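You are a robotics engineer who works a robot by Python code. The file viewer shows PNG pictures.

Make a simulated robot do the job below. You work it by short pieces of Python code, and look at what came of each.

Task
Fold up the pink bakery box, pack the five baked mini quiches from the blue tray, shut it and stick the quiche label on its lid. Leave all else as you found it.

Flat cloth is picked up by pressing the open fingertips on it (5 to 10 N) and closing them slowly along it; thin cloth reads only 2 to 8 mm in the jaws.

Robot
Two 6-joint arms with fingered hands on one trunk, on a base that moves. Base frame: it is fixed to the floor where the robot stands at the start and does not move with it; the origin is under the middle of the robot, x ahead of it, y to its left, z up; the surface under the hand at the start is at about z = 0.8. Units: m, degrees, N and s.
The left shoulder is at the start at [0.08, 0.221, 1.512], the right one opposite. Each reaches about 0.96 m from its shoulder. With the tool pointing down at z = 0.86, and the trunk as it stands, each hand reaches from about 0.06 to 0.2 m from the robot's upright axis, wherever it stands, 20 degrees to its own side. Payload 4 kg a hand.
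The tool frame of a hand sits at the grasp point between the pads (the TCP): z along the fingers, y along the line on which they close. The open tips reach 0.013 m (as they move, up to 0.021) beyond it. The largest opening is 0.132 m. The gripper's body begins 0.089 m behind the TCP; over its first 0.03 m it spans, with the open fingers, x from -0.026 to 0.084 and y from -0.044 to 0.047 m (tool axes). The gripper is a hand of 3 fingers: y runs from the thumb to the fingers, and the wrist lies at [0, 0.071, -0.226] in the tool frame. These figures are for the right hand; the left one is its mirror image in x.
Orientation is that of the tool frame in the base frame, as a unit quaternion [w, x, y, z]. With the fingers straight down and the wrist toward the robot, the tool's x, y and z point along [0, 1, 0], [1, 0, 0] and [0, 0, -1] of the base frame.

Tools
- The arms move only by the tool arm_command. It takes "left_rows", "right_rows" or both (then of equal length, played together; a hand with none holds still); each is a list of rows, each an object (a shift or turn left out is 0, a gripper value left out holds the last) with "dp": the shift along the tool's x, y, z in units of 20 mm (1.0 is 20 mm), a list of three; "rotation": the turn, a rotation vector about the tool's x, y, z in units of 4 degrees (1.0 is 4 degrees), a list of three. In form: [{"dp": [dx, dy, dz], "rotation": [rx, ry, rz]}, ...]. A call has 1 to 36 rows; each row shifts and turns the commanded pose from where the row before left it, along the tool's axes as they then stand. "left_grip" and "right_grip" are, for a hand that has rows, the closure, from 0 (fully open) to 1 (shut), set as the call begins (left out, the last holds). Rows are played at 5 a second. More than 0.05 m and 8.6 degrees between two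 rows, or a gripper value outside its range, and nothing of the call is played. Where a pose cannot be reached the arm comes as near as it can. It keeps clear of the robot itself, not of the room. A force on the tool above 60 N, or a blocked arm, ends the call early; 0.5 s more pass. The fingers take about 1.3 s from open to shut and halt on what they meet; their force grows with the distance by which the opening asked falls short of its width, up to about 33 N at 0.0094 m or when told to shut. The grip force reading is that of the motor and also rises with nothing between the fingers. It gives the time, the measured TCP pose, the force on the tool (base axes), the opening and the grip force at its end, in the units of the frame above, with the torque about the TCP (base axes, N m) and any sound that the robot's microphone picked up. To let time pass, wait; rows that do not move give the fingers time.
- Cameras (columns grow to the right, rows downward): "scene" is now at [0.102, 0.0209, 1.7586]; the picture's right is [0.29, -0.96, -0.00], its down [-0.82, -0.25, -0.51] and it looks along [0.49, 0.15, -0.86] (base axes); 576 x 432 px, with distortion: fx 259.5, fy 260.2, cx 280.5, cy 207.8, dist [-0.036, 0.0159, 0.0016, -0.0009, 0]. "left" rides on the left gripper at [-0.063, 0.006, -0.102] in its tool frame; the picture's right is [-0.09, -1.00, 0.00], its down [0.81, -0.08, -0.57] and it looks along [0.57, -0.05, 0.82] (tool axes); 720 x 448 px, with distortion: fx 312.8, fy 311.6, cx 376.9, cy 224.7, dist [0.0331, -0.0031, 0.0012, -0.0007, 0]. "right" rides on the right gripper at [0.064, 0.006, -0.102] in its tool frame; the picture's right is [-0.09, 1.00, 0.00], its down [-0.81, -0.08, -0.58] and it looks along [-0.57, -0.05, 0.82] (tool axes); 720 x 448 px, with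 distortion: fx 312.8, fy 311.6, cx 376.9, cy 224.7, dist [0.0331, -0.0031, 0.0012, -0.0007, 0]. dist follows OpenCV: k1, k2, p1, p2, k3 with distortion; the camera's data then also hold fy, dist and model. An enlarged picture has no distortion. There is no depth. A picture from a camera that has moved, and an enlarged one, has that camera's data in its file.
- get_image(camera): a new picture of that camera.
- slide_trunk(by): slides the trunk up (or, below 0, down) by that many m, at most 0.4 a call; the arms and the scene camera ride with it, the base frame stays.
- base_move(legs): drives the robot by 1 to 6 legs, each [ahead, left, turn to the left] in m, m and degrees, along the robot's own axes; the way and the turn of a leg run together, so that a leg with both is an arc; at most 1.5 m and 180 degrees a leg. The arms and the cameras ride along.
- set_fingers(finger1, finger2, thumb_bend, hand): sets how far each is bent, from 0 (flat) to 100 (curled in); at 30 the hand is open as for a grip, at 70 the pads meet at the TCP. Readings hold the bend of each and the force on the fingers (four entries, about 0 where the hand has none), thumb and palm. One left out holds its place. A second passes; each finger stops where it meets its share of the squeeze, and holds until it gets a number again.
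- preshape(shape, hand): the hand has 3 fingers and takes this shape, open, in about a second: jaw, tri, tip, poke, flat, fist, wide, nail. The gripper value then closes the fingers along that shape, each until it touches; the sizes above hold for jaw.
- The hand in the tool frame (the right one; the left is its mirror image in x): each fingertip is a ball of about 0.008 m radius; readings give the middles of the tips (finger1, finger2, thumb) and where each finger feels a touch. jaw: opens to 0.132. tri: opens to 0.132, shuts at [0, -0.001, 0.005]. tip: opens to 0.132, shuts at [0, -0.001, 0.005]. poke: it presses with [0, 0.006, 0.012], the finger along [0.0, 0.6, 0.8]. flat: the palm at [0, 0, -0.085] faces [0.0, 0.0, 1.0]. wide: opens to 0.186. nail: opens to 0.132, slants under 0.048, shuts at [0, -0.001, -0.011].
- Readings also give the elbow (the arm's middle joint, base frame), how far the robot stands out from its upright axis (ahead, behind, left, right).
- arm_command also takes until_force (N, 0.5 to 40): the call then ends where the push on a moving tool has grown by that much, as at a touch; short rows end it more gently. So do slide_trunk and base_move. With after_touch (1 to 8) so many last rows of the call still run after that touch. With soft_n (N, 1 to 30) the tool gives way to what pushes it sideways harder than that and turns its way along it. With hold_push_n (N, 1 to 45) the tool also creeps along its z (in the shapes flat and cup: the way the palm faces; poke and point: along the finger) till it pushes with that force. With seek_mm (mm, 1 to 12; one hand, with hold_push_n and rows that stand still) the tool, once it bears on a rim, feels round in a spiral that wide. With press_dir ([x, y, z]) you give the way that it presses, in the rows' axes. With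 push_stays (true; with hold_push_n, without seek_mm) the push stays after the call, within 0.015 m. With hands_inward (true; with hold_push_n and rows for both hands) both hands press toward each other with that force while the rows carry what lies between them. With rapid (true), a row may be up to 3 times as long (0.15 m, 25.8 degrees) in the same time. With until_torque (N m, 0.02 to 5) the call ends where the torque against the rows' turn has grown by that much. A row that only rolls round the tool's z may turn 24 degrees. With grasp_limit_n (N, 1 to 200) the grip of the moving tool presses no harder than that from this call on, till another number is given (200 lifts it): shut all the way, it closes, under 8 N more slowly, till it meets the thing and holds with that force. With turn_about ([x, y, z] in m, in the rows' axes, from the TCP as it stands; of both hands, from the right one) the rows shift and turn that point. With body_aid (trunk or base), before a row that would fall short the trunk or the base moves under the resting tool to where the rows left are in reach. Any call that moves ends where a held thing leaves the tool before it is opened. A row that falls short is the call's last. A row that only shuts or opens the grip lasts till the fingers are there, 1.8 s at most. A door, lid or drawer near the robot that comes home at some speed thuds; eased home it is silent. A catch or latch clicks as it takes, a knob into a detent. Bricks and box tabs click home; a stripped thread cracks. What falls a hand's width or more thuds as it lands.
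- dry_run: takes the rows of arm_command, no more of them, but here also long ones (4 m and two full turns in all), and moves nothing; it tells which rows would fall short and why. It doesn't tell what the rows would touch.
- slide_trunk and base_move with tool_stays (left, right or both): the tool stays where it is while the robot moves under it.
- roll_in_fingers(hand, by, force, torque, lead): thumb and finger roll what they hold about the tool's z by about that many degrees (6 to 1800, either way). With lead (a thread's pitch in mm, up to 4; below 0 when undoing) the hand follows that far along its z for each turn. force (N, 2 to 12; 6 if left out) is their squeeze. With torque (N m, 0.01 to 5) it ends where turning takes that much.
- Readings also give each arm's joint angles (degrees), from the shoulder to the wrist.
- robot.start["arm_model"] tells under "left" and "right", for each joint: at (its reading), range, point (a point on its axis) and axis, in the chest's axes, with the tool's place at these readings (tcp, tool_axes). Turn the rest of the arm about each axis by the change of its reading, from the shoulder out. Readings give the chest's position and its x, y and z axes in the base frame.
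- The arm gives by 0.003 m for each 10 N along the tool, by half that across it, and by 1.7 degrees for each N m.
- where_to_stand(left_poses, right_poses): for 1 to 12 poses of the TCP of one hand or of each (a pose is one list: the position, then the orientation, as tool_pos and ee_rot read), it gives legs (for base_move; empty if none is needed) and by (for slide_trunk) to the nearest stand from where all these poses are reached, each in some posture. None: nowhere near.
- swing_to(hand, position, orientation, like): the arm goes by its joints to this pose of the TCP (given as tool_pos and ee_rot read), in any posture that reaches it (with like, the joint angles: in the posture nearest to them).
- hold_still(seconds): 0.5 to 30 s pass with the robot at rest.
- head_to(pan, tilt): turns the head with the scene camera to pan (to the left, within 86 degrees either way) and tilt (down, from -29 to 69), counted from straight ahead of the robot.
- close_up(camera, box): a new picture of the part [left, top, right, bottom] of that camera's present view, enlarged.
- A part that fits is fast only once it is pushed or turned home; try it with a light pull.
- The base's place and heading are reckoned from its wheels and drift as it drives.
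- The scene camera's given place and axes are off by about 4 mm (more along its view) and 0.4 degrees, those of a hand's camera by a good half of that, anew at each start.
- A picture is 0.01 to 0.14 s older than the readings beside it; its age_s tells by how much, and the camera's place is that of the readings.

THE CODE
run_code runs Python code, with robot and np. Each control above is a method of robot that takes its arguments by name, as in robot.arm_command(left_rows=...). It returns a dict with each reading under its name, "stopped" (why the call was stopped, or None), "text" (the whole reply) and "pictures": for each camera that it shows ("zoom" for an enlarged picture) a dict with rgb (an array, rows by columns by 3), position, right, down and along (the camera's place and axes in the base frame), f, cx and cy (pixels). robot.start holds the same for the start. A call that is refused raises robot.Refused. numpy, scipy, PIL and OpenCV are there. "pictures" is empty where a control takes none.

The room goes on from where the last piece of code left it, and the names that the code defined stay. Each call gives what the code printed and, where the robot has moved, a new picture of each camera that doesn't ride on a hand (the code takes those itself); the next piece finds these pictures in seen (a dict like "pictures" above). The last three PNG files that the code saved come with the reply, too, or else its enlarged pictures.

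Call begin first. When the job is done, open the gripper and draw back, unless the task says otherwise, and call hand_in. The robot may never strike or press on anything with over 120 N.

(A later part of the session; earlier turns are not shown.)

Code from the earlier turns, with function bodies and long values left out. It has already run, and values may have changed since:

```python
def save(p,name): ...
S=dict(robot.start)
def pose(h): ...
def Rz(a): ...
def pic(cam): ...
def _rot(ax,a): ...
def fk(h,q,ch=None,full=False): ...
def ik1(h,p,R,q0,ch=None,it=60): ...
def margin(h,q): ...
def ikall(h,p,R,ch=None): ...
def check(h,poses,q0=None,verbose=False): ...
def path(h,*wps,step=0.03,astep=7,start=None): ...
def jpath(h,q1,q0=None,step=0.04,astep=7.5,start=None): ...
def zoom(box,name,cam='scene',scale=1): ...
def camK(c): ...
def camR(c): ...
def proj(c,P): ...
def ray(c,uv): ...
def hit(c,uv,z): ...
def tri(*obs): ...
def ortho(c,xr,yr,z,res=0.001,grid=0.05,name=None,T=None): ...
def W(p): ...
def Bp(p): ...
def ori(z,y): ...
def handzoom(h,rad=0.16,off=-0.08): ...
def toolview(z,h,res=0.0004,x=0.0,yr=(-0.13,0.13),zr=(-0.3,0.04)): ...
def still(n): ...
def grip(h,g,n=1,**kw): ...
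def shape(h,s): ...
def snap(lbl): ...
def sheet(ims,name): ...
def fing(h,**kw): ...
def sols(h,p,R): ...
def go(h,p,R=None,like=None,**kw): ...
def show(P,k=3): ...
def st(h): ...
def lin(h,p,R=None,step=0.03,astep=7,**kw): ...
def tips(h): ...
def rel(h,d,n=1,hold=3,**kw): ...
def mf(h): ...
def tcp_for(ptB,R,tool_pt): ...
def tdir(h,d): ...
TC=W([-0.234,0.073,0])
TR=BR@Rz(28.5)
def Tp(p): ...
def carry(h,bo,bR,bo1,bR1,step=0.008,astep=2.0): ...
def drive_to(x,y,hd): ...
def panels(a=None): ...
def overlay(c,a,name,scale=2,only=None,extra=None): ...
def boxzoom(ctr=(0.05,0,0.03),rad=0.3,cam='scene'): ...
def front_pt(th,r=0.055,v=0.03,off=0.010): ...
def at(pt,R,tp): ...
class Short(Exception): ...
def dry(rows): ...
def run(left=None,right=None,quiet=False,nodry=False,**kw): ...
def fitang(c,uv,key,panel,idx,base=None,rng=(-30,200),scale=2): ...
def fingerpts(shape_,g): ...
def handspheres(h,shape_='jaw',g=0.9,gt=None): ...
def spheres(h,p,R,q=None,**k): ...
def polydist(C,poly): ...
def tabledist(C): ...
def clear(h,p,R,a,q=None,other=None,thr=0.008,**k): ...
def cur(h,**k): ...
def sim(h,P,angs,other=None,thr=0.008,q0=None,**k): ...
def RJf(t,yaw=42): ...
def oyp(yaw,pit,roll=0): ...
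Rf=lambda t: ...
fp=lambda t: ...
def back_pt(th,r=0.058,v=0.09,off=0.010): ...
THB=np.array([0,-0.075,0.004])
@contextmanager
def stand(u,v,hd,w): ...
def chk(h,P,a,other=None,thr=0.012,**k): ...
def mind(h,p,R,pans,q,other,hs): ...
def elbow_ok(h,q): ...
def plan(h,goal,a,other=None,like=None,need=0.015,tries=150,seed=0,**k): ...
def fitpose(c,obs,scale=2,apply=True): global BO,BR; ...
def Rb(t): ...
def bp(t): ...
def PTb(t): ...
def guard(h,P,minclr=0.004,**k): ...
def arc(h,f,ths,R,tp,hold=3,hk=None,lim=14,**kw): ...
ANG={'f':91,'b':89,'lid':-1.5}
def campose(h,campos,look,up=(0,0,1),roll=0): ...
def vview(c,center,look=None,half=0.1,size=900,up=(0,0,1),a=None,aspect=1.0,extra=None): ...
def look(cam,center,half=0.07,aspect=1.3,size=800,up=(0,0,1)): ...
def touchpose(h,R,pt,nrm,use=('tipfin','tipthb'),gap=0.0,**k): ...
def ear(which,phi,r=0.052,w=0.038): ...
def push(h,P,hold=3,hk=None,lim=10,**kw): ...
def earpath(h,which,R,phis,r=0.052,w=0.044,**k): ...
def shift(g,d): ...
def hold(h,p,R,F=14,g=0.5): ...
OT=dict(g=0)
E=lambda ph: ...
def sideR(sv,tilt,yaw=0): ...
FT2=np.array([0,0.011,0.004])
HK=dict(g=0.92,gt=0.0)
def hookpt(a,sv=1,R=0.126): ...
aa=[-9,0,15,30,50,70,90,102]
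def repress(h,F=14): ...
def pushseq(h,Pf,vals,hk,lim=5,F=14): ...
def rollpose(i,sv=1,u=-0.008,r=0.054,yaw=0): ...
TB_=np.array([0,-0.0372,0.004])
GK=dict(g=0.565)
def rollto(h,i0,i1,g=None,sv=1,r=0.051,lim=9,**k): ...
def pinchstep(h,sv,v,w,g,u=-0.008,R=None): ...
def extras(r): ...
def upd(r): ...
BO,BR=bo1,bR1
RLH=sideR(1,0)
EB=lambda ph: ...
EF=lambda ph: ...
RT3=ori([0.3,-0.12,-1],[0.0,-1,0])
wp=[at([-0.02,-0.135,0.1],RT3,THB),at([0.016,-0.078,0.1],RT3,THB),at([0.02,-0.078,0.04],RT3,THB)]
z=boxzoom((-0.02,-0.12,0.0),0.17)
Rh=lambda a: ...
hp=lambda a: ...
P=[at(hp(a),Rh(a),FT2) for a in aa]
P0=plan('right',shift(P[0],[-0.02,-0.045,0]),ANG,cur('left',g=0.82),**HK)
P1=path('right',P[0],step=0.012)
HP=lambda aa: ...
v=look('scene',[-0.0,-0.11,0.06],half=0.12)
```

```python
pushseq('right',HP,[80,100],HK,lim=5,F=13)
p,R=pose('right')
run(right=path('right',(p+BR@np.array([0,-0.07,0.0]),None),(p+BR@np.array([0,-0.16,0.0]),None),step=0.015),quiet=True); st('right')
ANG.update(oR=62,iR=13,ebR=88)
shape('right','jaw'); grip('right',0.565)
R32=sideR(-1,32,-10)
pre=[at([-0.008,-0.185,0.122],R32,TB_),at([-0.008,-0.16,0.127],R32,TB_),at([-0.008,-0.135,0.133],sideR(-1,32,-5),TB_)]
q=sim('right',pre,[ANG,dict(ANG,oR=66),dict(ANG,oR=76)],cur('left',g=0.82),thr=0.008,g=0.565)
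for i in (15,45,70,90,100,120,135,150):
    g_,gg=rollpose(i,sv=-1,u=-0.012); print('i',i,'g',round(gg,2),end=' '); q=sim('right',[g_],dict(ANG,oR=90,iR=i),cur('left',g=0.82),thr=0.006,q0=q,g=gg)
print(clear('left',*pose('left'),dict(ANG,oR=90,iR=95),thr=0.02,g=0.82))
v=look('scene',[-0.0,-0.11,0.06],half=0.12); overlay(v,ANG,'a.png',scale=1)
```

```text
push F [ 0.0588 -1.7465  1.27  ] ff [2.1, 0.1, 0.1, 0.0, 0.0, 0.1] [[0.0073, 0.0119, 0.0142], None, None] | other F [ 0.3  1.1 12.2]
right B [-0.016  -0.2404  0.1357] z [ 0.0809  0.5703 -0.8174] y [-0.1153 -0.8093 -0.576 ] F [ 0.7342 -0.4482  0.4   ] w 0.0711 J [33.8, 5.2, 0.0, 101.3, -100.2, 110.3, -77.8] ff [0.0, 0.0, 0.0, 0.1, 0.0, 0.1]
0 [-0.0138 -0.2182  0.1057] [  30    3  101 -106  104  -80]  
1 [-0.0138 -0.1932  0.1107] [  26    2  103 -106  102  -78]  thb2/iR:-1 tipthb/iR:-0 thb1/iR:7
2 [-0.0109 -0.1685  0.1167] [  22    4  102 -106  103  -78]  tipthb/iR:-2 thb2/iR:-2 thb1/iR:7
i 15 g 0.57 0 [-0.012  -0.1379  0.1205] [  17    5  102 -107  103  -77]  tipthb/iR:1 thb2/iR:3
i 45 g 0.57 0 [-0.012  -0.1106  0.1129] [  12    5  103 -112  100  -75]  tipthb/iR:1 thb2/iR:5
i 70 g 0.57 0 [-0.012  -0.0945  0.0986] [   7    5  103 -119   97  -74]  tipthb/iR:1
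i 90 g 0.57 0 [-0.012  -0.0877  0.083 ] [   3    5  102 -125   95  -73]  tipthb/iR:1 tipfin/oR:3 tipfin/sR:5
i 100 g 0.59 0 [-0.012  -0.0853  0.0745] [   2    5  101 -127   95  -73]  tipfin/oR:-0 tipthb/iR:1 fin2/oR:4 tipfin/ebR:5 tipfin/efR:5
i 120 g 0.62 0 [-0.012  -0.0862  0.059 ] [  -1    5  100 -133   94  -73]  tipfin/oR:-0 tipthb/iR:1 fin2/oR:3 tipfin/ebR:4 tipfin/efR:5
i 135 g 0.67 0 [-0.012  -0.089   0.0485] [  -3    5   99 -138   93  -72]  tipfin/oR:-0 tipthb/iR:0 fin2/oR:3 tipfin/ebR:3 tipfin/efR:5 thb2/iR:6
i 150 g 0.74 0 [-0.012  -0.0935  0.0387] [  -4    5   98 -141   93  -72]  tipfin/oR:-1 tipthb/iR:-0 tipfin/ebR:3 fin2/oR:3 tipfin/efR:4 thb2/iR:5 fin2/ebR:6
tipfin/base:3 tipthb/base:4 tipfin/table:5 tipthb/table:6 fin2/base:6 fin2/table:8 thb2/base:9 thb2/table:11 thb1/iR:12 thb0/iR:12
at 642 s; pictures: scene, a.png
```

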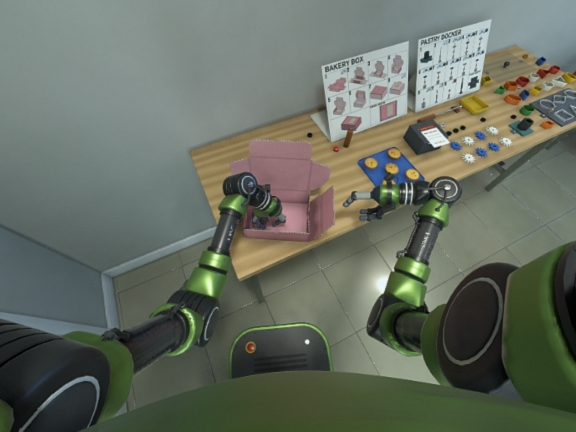

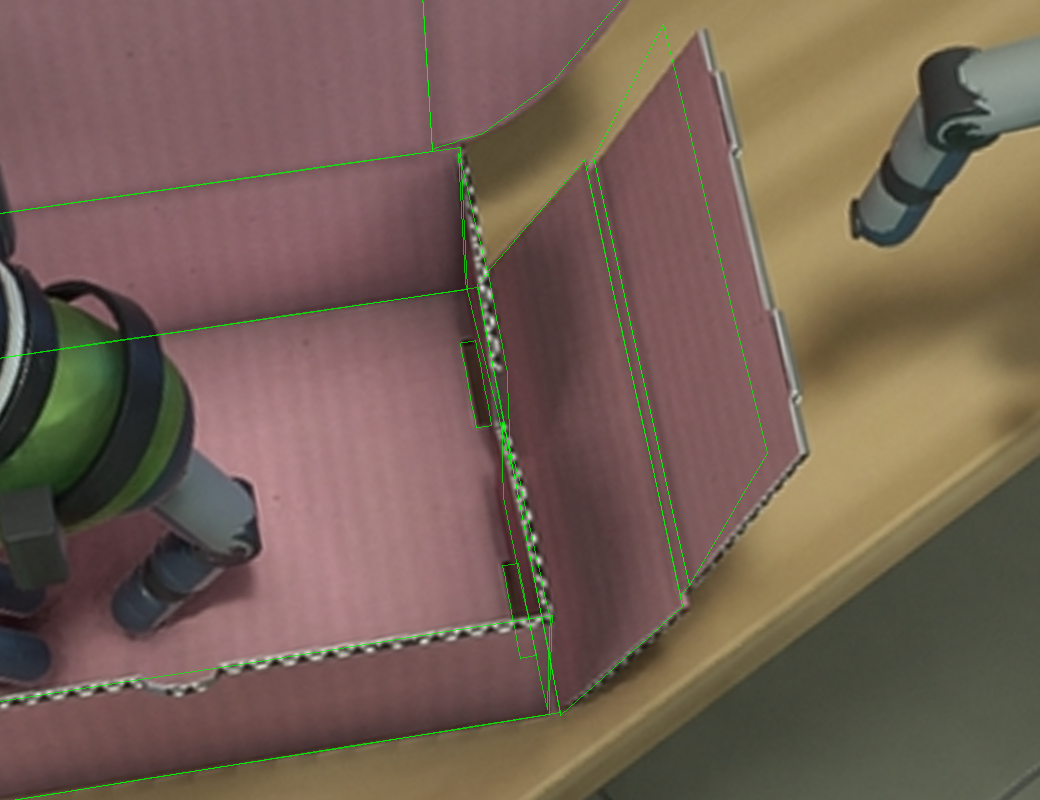

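```python
run(right=path('right',shift(pre[0],[0,-0.02,0.003]),step=0.015),quiet=True)
P=path('right',pre[0],pre[1],pre[2],step=0.01); push('right',P,hk=GK,lim=5)
RPo=lambda i,r=0.054:rollpose(i,sv=-1,u=-0.012,r=r)[0]
push('right',[RPo(i) for i in np.linspace(15,50,8)],hk=GK,lim=6)
push('right',[RPo(i,0.052) for i in np.linspace(55,85,7)],hk=GK,lim=6)
v=look('scene',[-0.0,-0.08,0.06],half=0.11); overlay(v,dict(ANG,oR=90,iR=85),'a.png',scale=1)
rollto('right',85,100,g=-1,sv=-1,u=-0.012)
v=look('scene',[-0.0,-0.08,0.06],half=0.11); overlay(v,dict(ANG,oR=90,iR=100),'b.png',scale=1)
save(pic('right'),'c.png')
```

```text
push F [ 0.2125 -0.6268 -0.07  ] ff [0.1, 0.0, 0.1, 0.0, 0.5, 0.0] [None, None, [-0.0003, -0.0472, 0.0091]] | other F [-1.2  0.9 13. ]
push F [-0.372  -2.3429  1.07  ] ff [0.1, 0.0, 0.0, 0.1, 2.2, 0.1] [None, None, [0.0006, -0.0419, 0.0137]] | other F [ 0.7  1.2 11.6]
push F [-0.5028  0.0577  2.29  ] ff [0.1, 0.0, 0.0, 0.0, 2.0, 0.0] [None, None, [-0.0004, -0.0408, 0.014]] | other F [ 0.3  0.  11.1]
push F [ 0.4064 -0.8269  2.08  ] ff [0.0, 0.0, 0.1, 0.0, 1.8, 0.1] [None, None, [-0.0005, -0.0385, 0.0129]] | other F [ 0.1 -0.3 11.9]
  i 100 g -1 w 0.0566 gf 0.1 [[-0.0, -0.121, 0.063], [-0.0119, -0.0487, 0.0824]]
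at 654 s; pictures: scene, a.png, b.png, c.png
```

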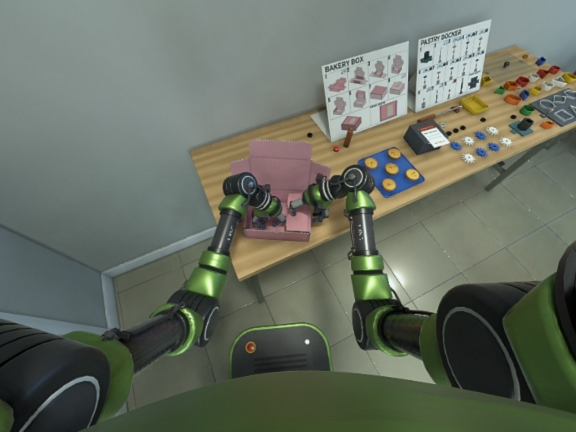

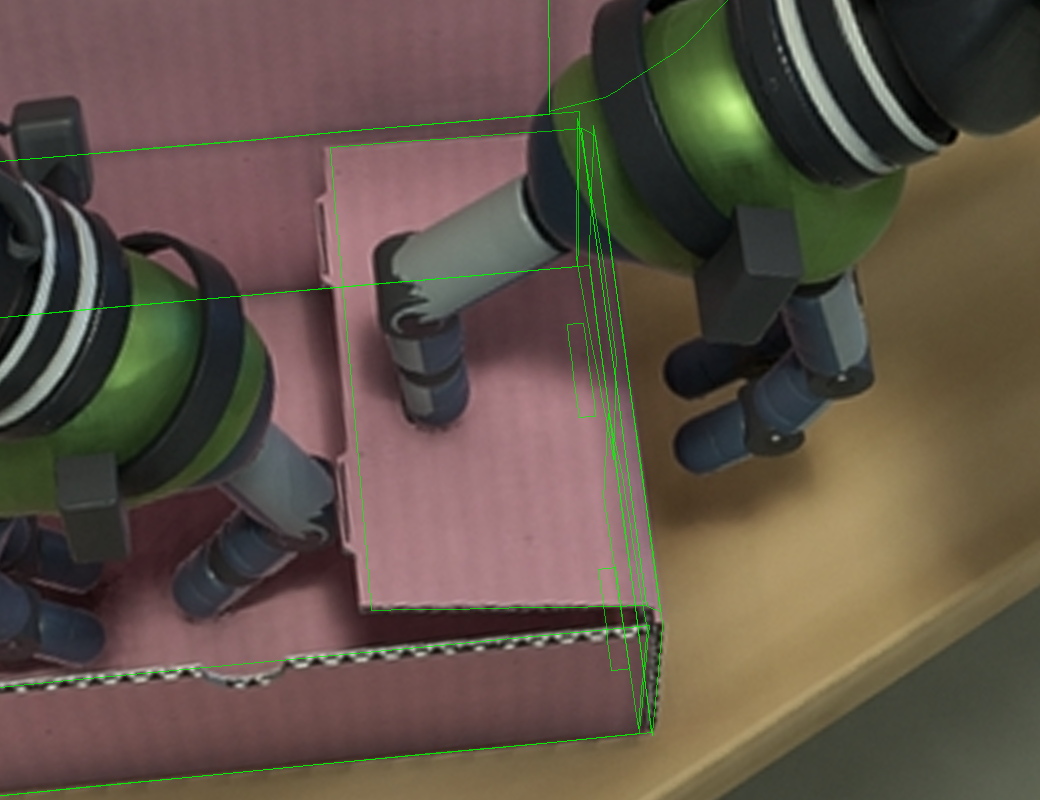

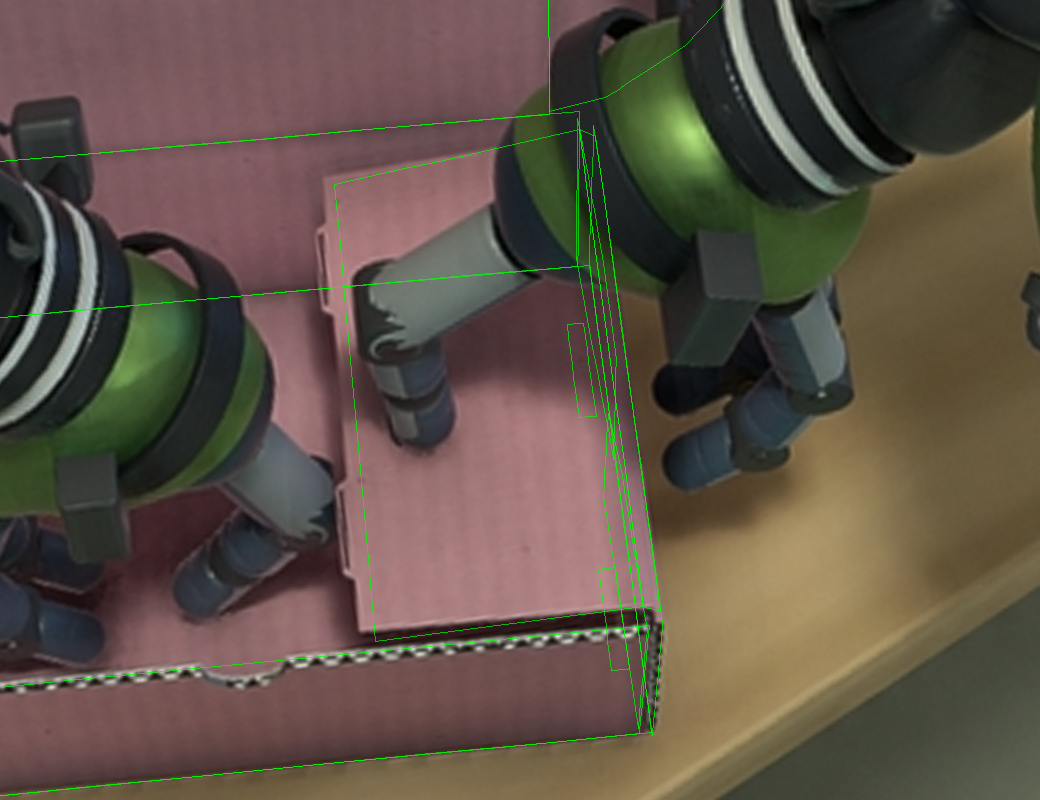

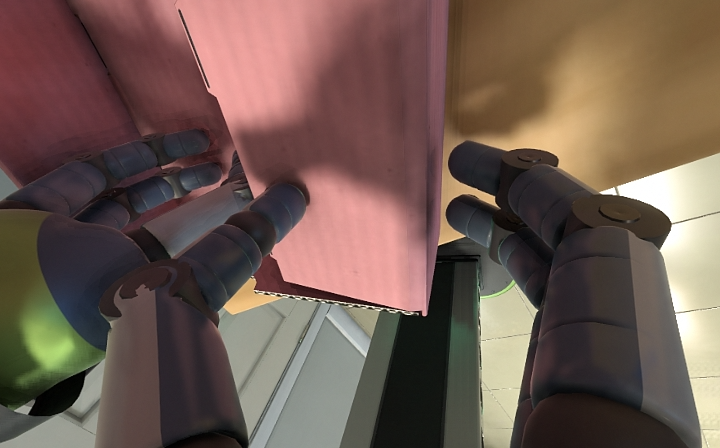

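```python
def gomove(h,wps,lim=9,step=0.003):
    for k in range(4):
        P=path(h,*wps,step=step,astep=2)
        r=run(**{h:P},quiet=True,until_force=lim)
        if not r['stopped']: break
        print('   ',r['stopped'][:70],np.round(BR.T@np.array(S[h+'_wrist_force']),1))
        if 'held thing' not in r['stopped']: raise Short(r['stopped'])
        wps=wps[-1:]
    return r
U0=-0.012
gomove('right',[(W([U0,-0.0875,0.068]),sideR(-1,11))])
grip('right',0.62,n=4); print(S['right_width'],S['right_finger forces'],tips('right'))
gomove('right',[(W([U0,-0.0885,0.056]),sideR(-1,5))]); gomove('right',[(W([U0,-0.089,0.046]),sideR(-1,2))])
print(S['right_width'],S['right_finger forces'],tips('right'),BR.T@np.array(S['right_wrist_force']))
v=look('scene',[-0.0,-0.08,0.06],half=0.11); overlay(v,dict(ANG,oR=90,iR=135),'b.png',scale=1)
save(pic('right'),'c.png')
```

```text
0.0519 [0.0, 0.1, 0.0, 0.0, 1.6, 0.0] [[ 0.0007 -0.1198  0.0546]
 [-0.0239 -0.1188  0.055 ]
 [-0.012  -0.0509  0.0696]]
0.05 [0.0, 0.0, 0.0, 0.0, 2.1, 0.1] [[ 0.001  -0.1202  0.038 ]
 [-0.0236 -0.1191  0.0382]
 [-0.012  -0.053   0.0422]] [0.3562 0.6951 3.3   ]
at 660 s; pictures: scene, b.png, c.png
```

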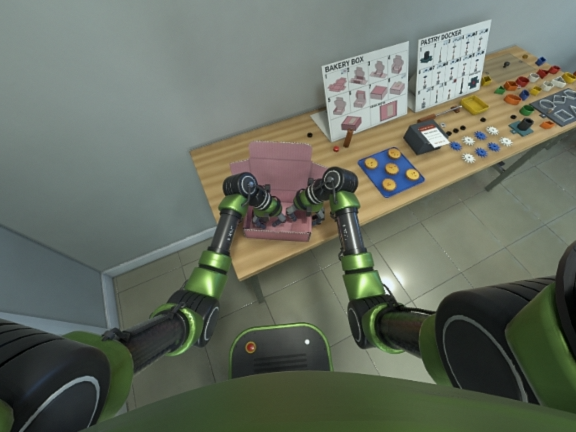

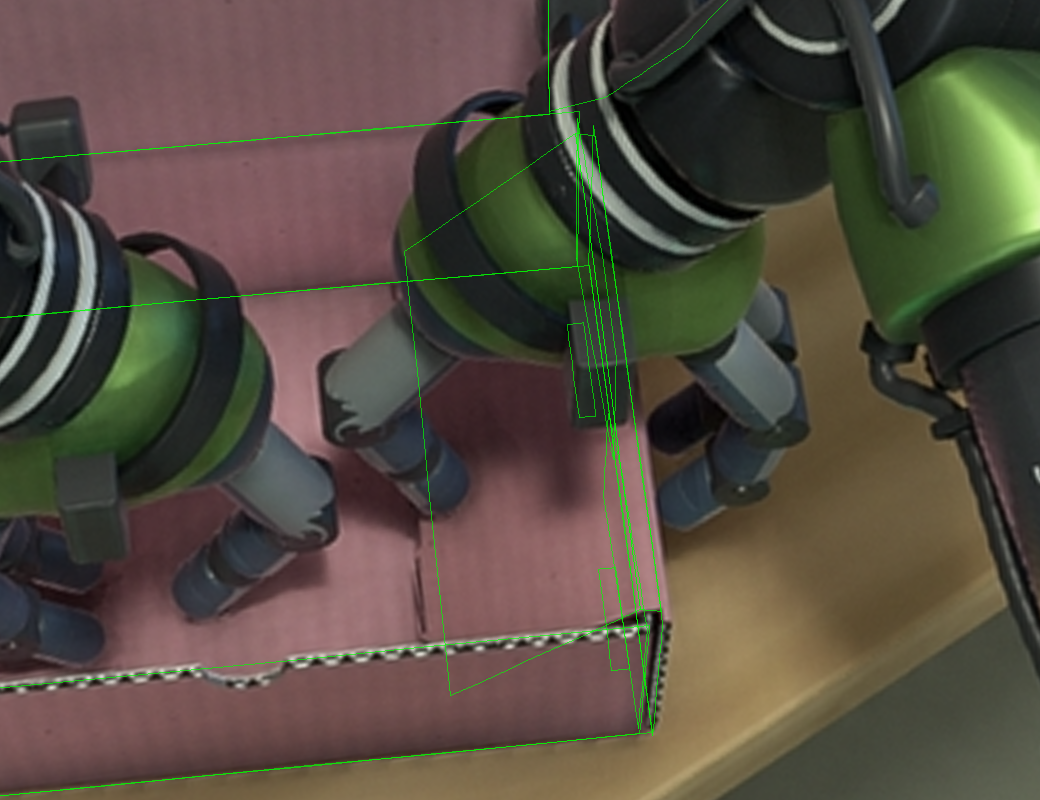

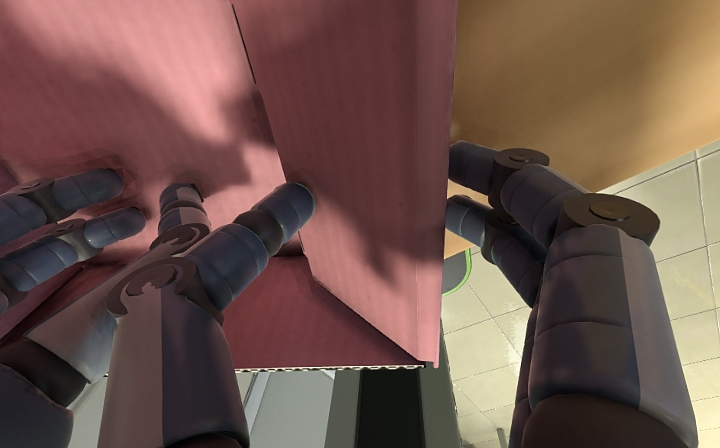

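```python
for v_,w_,g_ in ((0.0905,0.047,0.68),(0.093,0.044,0.73),(0.096,0.040,0.78),(0.099,0.036,0.83),(0.102,0.032,0.88),(0.104,0.029,0.93)):
    pinchstep('right',-1,v_,w_,g_,u=U0)
v=look('scene',[-0.0,-0.08,0.05],half=0.11); overlay(v,dict(ANG,oR=90,iR=180),'b.png',scale=1)
save(pic('right'),'c.png')
```

```text
g 0.68 w 0.0414 gf 0.0 F [0.2649 2.0583 0.96  ] ff [0.1, 0.0, 0.0, 0.1, 2.2, 0.0] [[-0.0012, -0.1188, 0.041], [-0.0131, -0.0597, 0.0417]] oF [ 0.2  0.3 12.3] []
g 0.73 w 0.0354 gf 0.0 F [-0.4514  1.775   1.25  ] ff [0.0, 0.0, 0.0, 0.1, 2.0, 0.0] [[0.0014, -0.1189, 0.0385], [-0.0106, -0.0669, 0.0405]] oF [-1.1  0.4 12. ] []
g 0.78 w 0.0277 gf 0.1 F [0.4527 2.0512 0.91  ] ff [0.0, 0.0, 0.0, 0.0, 1.9, 0.1] [[-0.001, -0.1194, 0.036], [-0.0135, -0.0726, 0.0348]] oF [-0.3  0.7 12.3] []
g 0.83 w 0.0236 gf 5.7 F [-0.1949  0.8408  0.77  ] ff [1.0, 1.0, 0.0, 0.0, 4.2, 0.0] [[0.0009, -0.1164, 0.0316], [-0.0116, -0.0796, 0.0327]] oF [ 0.5  0.4 11.9] []
g 0.88 w 0.0228 gf 24.8 F [-0.6999  5.4732  5.36  ] ff [9.9, 9.0, 0.0, 0.0, 23.0, 0.0] [[-0.0009, -0.1149, 0.0307], [-0.0121, -0.0834, 0.0315]] oF [ 0.1  0.1 12.3] []
stopped in row 2 (right hand): the force on the tool changed by as much as was asked; the commanded pose now lies on the row's line, as far along as the tool got
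g 0.93 w 0.0168 gf 27.3 F [ 0.3654 -1.4965  2.64  ] ff [11.9, 12.0, 0.1, 0.0, 20.4, 0.0] [[0.0011, -0.1119, 0.0303], [-0.0116, -0.0904, 0.0327]] oF [0.2 0.5 2.9] []
at 676 s; pictures: scene, b.png, c.png
```

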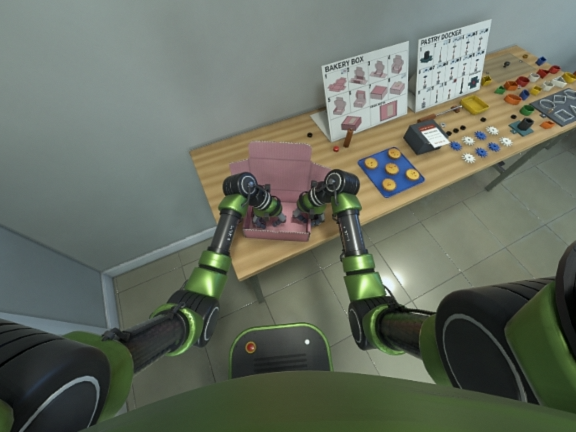

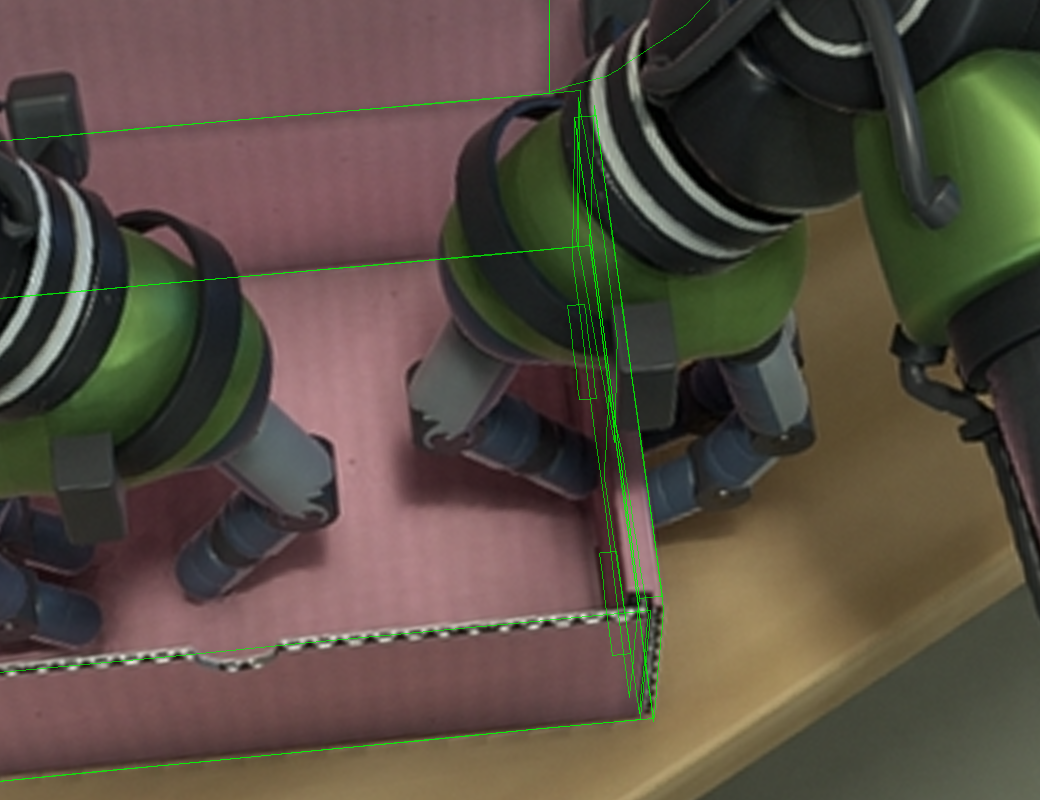

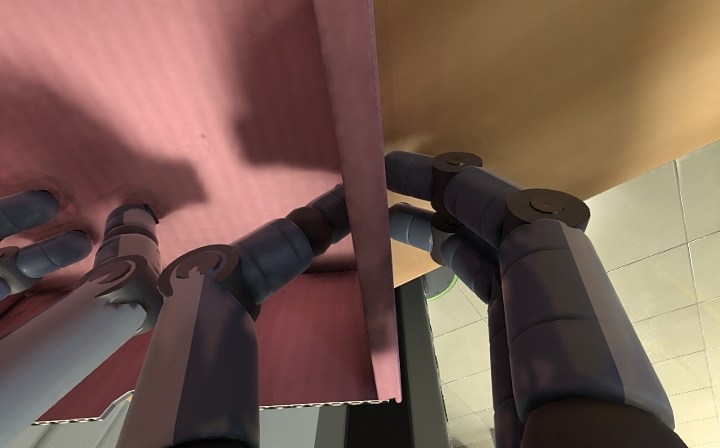

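```python
st('right'); print(S['right_fingertips'],S.get('right_touch'))
cl=pic('left'); save(cl,'b.png'); print(proj(cl,W([-0.05,-0.1,0.005])))
z=robot.close_up(camera='left',box=[540,130,720,340])['pictures']['zoom']
save(vview(z,[-0.04,-0.10,0.008],half=0.035,aspect=1.3,size=800),'a.png')
v=look('scene',[-0.04,-0.10,0.04],half=0.045); save(v,'c.png')
```

```text
right B [-0.0107 -0.1019  0.0327] z [ 0.0008 -0.0039 -1.    ] y [-0.0021 -1.      0.0039] F [ 0.2296 -2.8368  4.3   ] w 0.0168 J [-2.5, 4.4, 0.0, 98.8, -141.0, 93.1, -73.3] ff [11.9, 12.0, 0.1, 0.0, 20.4, 0.0]
[[0.0118, 0.0099, 0.0024], [-0.0118, 0.0089, 0.0031], [-0.0009, -0.0115, 0.0]] [[0.0118, 0.005, 0.0022], [-0.011, 0.0032, 0.0027], [0.0, -0.0057, -0.0002]]
[649.2104 264.7616]
at 676 s; pictures: b.png, a.png, c.png
```

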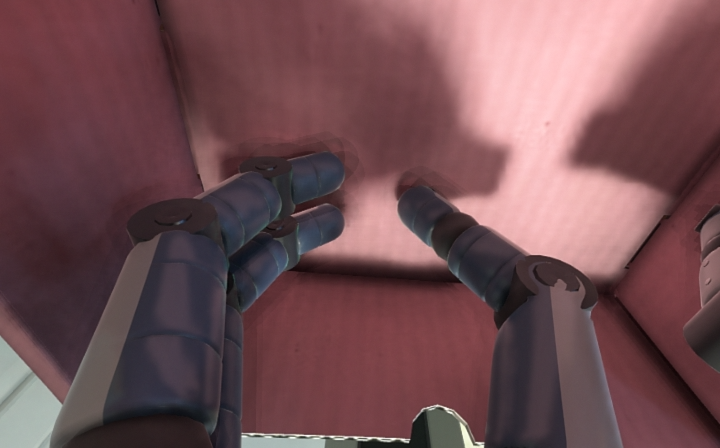

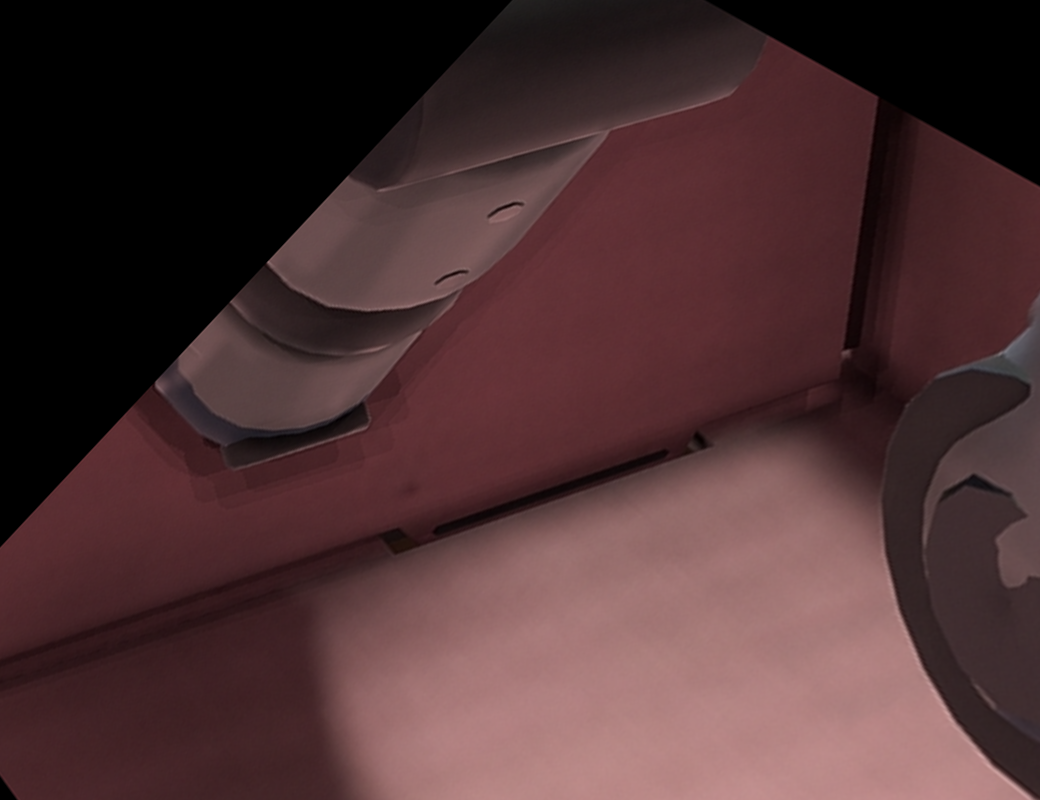

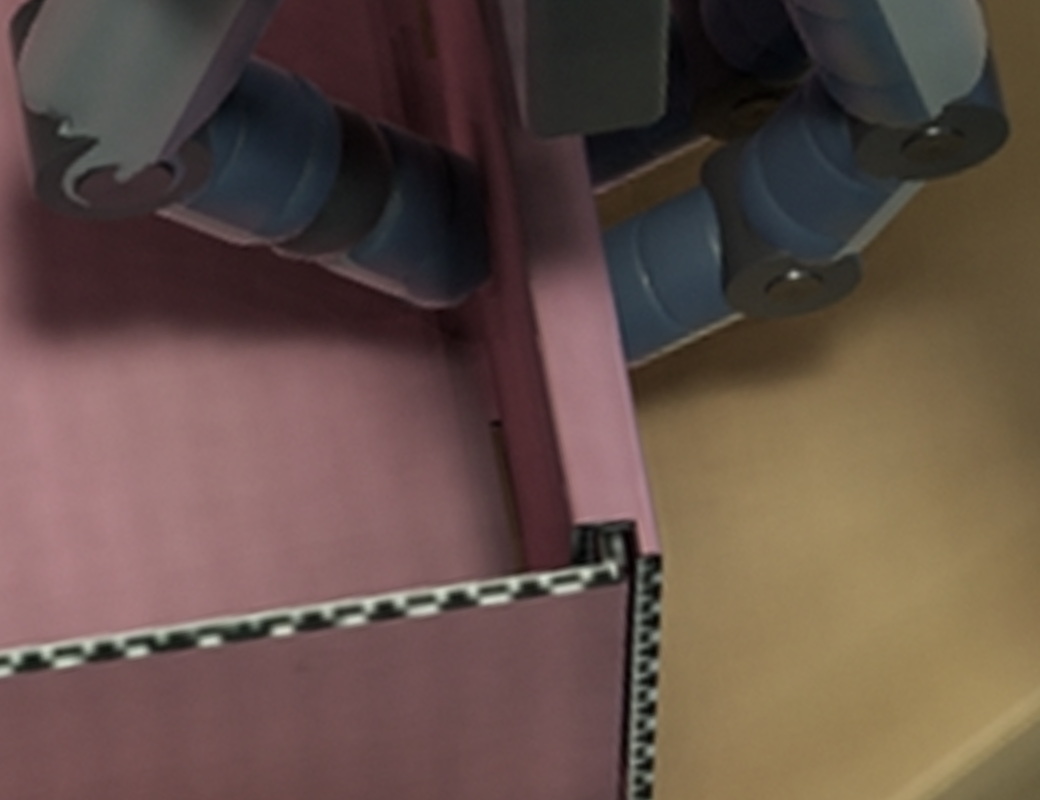

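```python
ANG.update(oR=90,iR=180,ebR=90,efR=90)
grip('right',1.0,n=4,grasp_limit_n=10); st('right')
rel('left',[0,0,0.012],n=2,hold=0)
P=path('left',(W([-0.024,0.032,0.11]),RLH),(W([-0.03,0.07,0.115]),RLH)); print(chk('left',P,ANG,cur('right',g=0.95),thr=0.005,g=0.82)); run(left=P,quiet=True)
p=Bp(pose('right')[0])
gomove('right',[(W([p[0],p[1]-0.001,p[2]-0.001]),sideR(-1,14))]); st('right'); print(tips('right'))
RLt=sideR(1,-3,-10); grip('left',0)
vc=(tips('right')[:2,1].mean()+tips('right')[2,1])/2; print(vc)
g0=at([-0.055,vc+0.0015,0.098],RLt,THB)
P=path('left',shift(g0,[0,0.04,0.015]),g0,step=0.012); print(chk('left',P,ANG,cur('right',g=0.95),thr=0.008,g=0))
```

```text
!! SOUND heard click, click
!! heard: click, click
right B [-0.0107 -0.1015  0.033 ] z [ 0.0039  0.0008 -1.    ] y [ 0.0018 -1.     -0.0008] F [ 0.5566 -3.3497  5.    ] w 0.0165 J [-2.4, 4.4, 0.0, 98.8, -140.9, 93.1, -73.3] ff [3.1, 3.5, 0.1, 0.0, 3.8, 0.0]
([], array([ -14.0583,   13.7578,    0.    ,  100.1415, -138.4732,  104.7599,  -70.1266]))
!! SOUND heard click, click
!! heard: click, click
!! heard: click, click
right B [-0.0101 -0.1018  0.0325] z [-0.0008  0.2329 -0.9725] y [-0.0011 -0.9725 -0.2329] F [-0.5265 -0.5502  3.4   ] w 0.0135 J [4.7, 3.4, 0.0, 96.2, -126.6, 92.7, -80.1] ff [3.8, 3.4, 0.1, 0.0, 6.6, 0.1]
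[[ 0.0021 -0.1095  0.0266]
 [-0.0221 -0.11    0.0281]
 [-0.0103 -0.0876  0.0325]]
-0.0985299367287854
(['8/9 [-0.042  -0.0235  0.1059] thb1/o-palm:11'], array([ -27.0027,   16.5072,    0.    ,   95.3115, -142.3332,  102.4421,  -70.0354]))
at 683 s; pictures: scene
```

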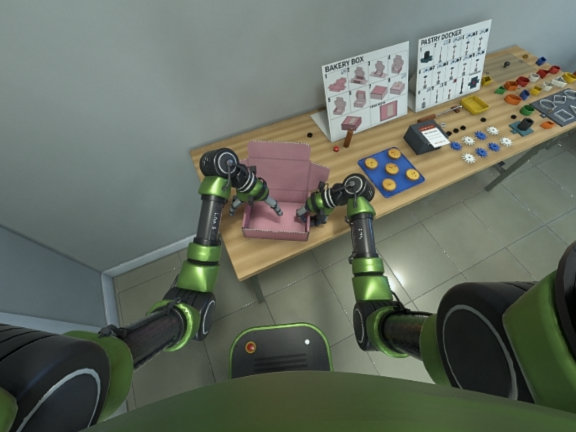

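```python
z=boxzoom((0,0,0.04),0.2); save(z,'a.png')
save(pic('left'),'b.png'); save(pic('right'),'c.png')
```

```text
at 683 s; pictures: a.png, b.png, c.png
```

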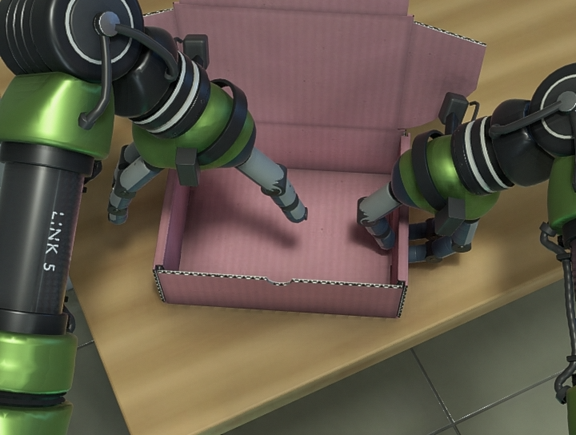

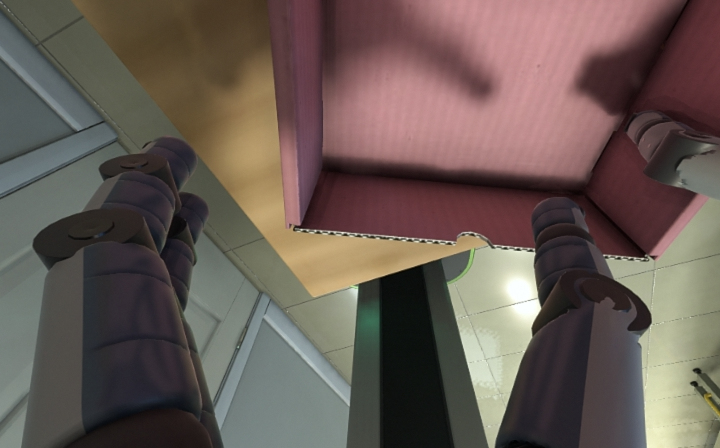

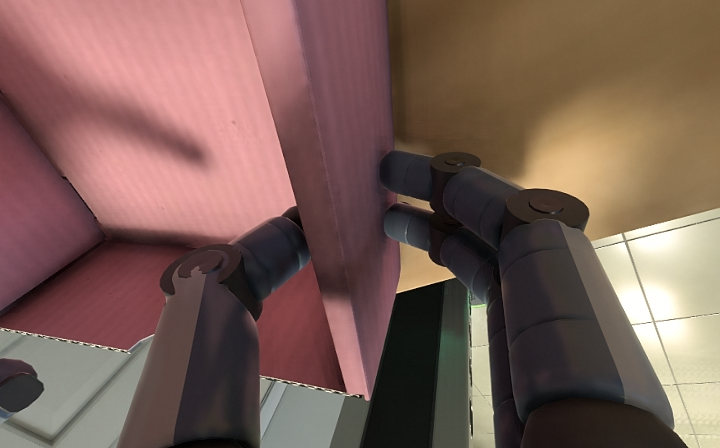

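```python
st('right'); print(tips('right'))
r=grip('right',0.85,2); st('right'); print(tips('right'))
r=grip('right',0.72,2); st('right'); print(tips('right'))
z=boxzoom((0,-0.05,0.04),0.15); save(z,'a.png')
save(pic('left'),'b.png'); save(pic('right'),'c.png')
```

```text
right B [-0.0101 -0.1016  0.0325] z [-0.0012  0.2348 -0.972 ] y [-0.0011 -0.972  -0.2348] F [-0.9984 -0.2077  3.6   ] w 0.0136 J [4.7, 3.4, 0.0, 96.2, -126.5, 92.7, -80.1] ff [3.5, 3.4, 0.0, 0.1, 7.4, 0.0]
[[ 0.0021 -0.1094  0.0266]
 [-0.0221 -0.1098  0.0281]
 [-0.0103 -0.0875  0.0325]]
right B [-0.0108 -0.1     0.0303] z [-0.0034  0.2345 -0.9721] y [ 0.0006 -0.9721 -0.2345] F [0.3835 1.1414 0.1   ] w 0.0185 J [4.7, 3.3, 0.0, 96.0, -126.5, 92.6, -80.2] ff [0.0, 0.0, 0.0, 0.0, 0.2, 0.0]
[[ 0.0011 -0.1119  0.0245]
 [-0.0225 -0.1111  0.0249]
 [-0.0107 -0.0836  0.0311]]
right B [-0.0107 -0.1001  0.0303] z [-0.0034  0.2345 -0.9721] y [ 0.0006 -0.9721 -0.2345] F [0.  0.  0.3] w 0.0363 J [4.7, 3.3, 0.0, 96.0, -126.5, 92.6, -80.2] ff [0.0, 0.0, 0.0, 0.0, 0.1, 0.0]
[[ 0.0017 -0.1238  0.0189]
 [-0.0227 -0.1237  0.0197]
 [-0.0098 -0.0734  0.0327]]
at 685 s; pictures: scene, a.png, b.png, c.png
```

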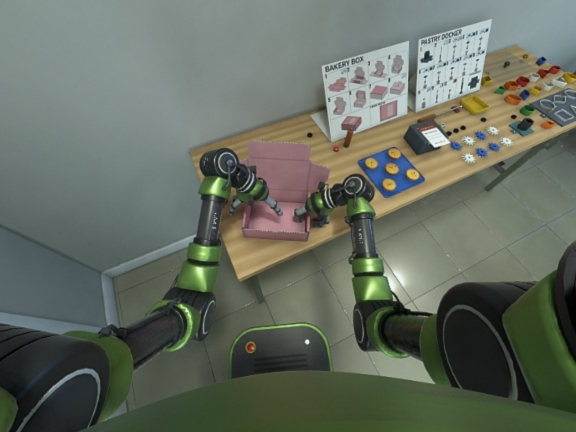

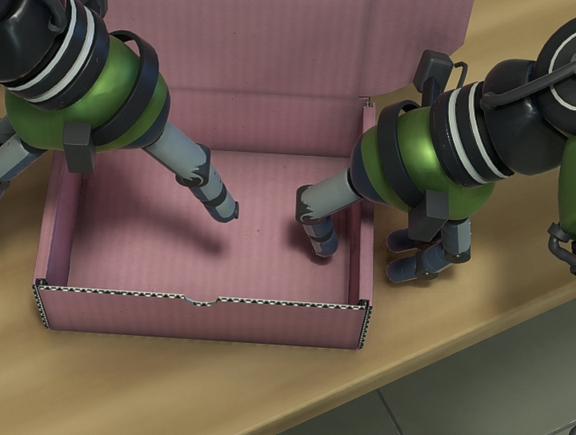

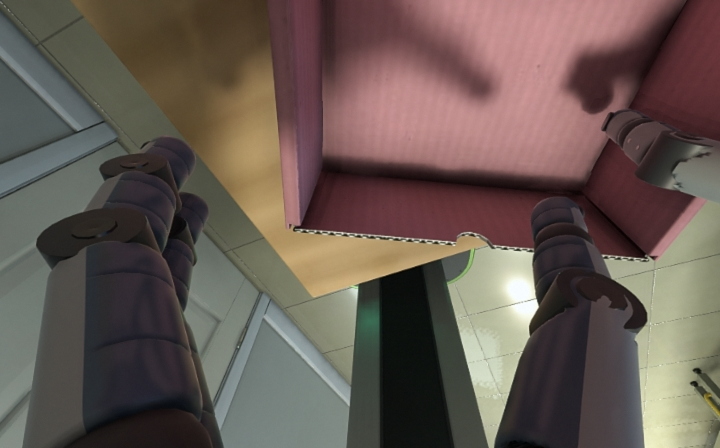

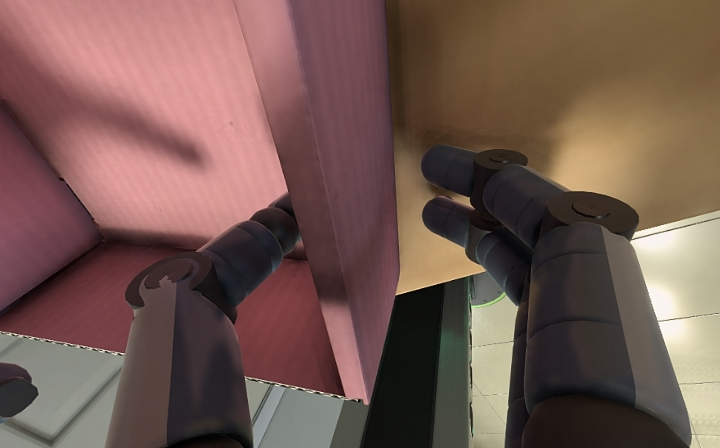

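```python
r=grip('right',0.55,2)
P=path('right',(W([-0.012,-0.104,0.075]),sideR(-1,8)),(W([-0.03,-0.12,0.125]),sideR(-1,4)),step=0.015)
print(chk('right',P,ANG,cur('left',g=0.0),g=0.55))
run(right=P,quiet=True); st('right')
c=boxzoom((0,0,0.04),0.16); 
overlay(c,ANG,'a.png',scale=2)
save(pic('left'),'b.png'); save(pic('right'),'c.png')
```

```text
([], array([   1.8493,    4.6952,    0.    ,  113.0455, -134.3992,  105.3165,  -65.6177]))
right B [-0.0311 -0.1224  0.126 ] z [ 0.0018  0.0717 -0.9974] y [-0.0024 -0.9974 -0.0717] F [-0.2132 -1.2863 -0.7   ] w 0.0588 J [2.1, 3.9, 0.0, 114.5, -134.2, 105.5, -65.4] ff [0.0, 0.0, 0.1, 0.2, 0.0, 0.1]
at 689 s; pictures: scene, a.png, b.png, c.png
```

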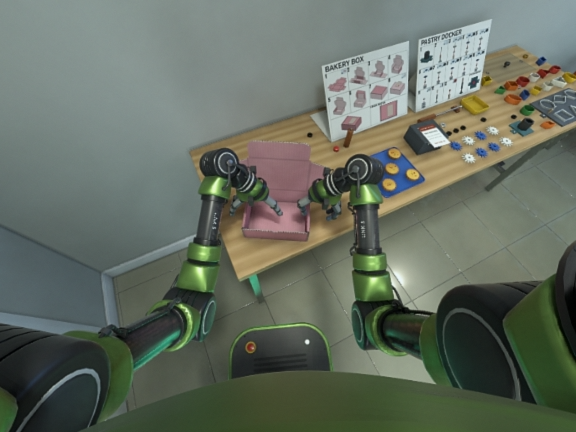

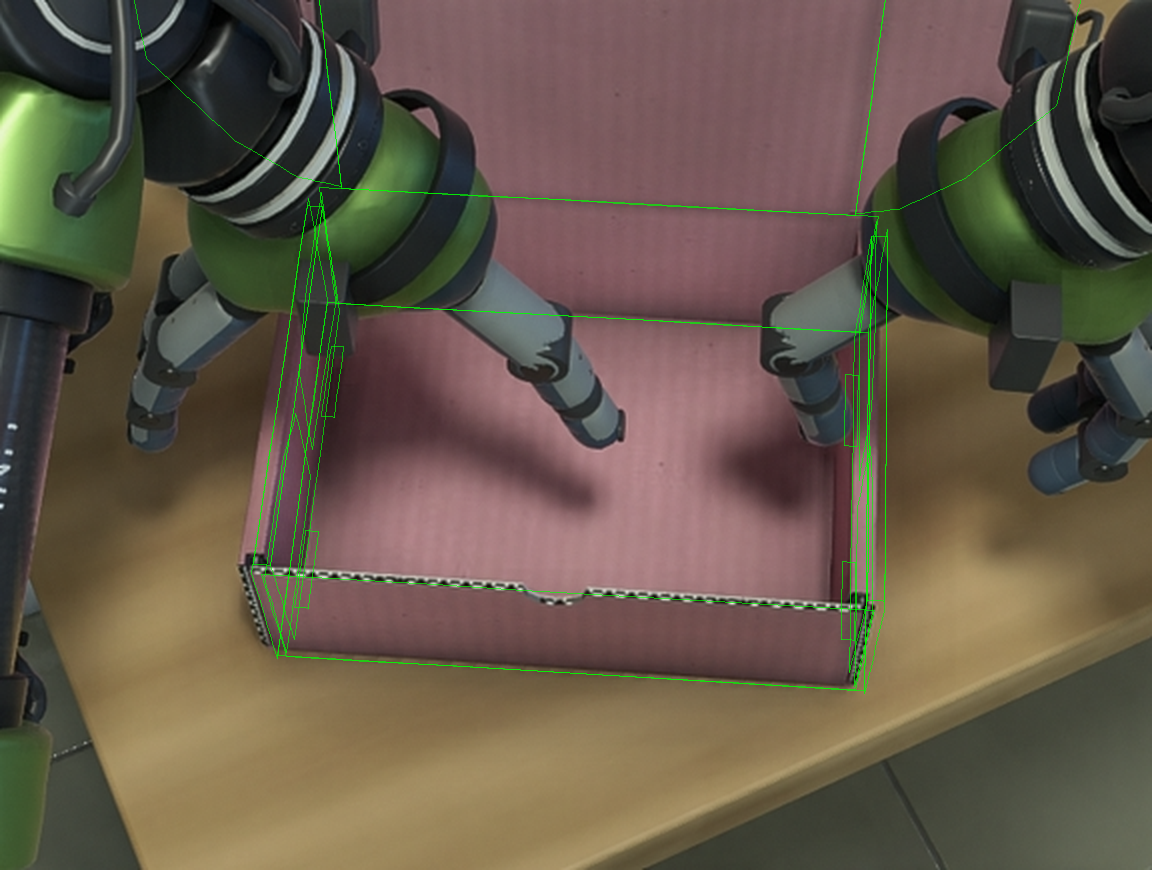

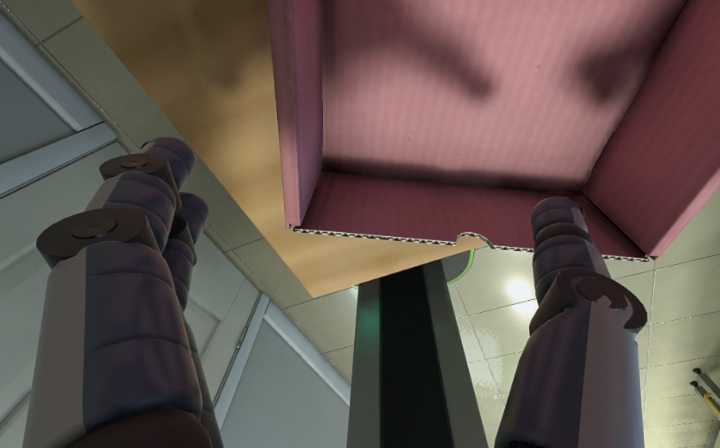

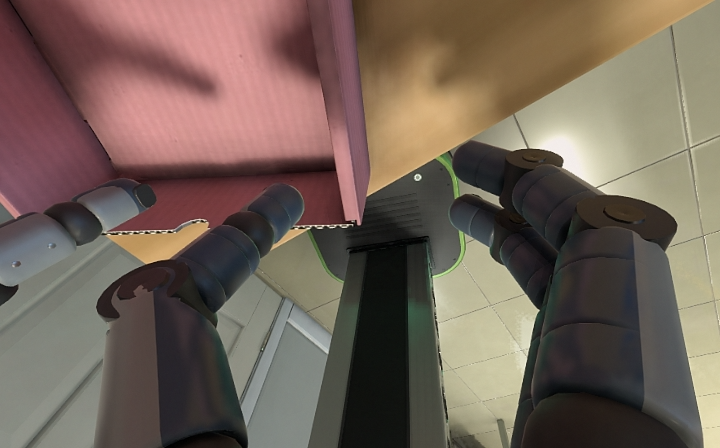

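```python
fitpose(c,[((268,645),(-0.078,0.109,0.0)),((855,686),(-0.078,-0.109,0.0)),((556,592),(-0.0765,0,0.074)),((241,563),(-0.078,0.109,0.074)),((875,603),(-0.078,-0.109,0.074))],scale=2)
overlay(c,ANG,'a.png',scale=2)
v=look('left',[0,-0.1,0.02],half=0.07); save(v,'b.png')
v=look('right',[0,0.1,0.02],half=0.07); save(v,'c.png')
```

```text
shift [ 0.0028  0.0033 -0.454 ] resid [  0.3   4.6  -1.    2.8   0.8 -10.9   1.5   1.4  -1.7   2.8]
at 689 s; pictures: a.png, b.png, c.png
```

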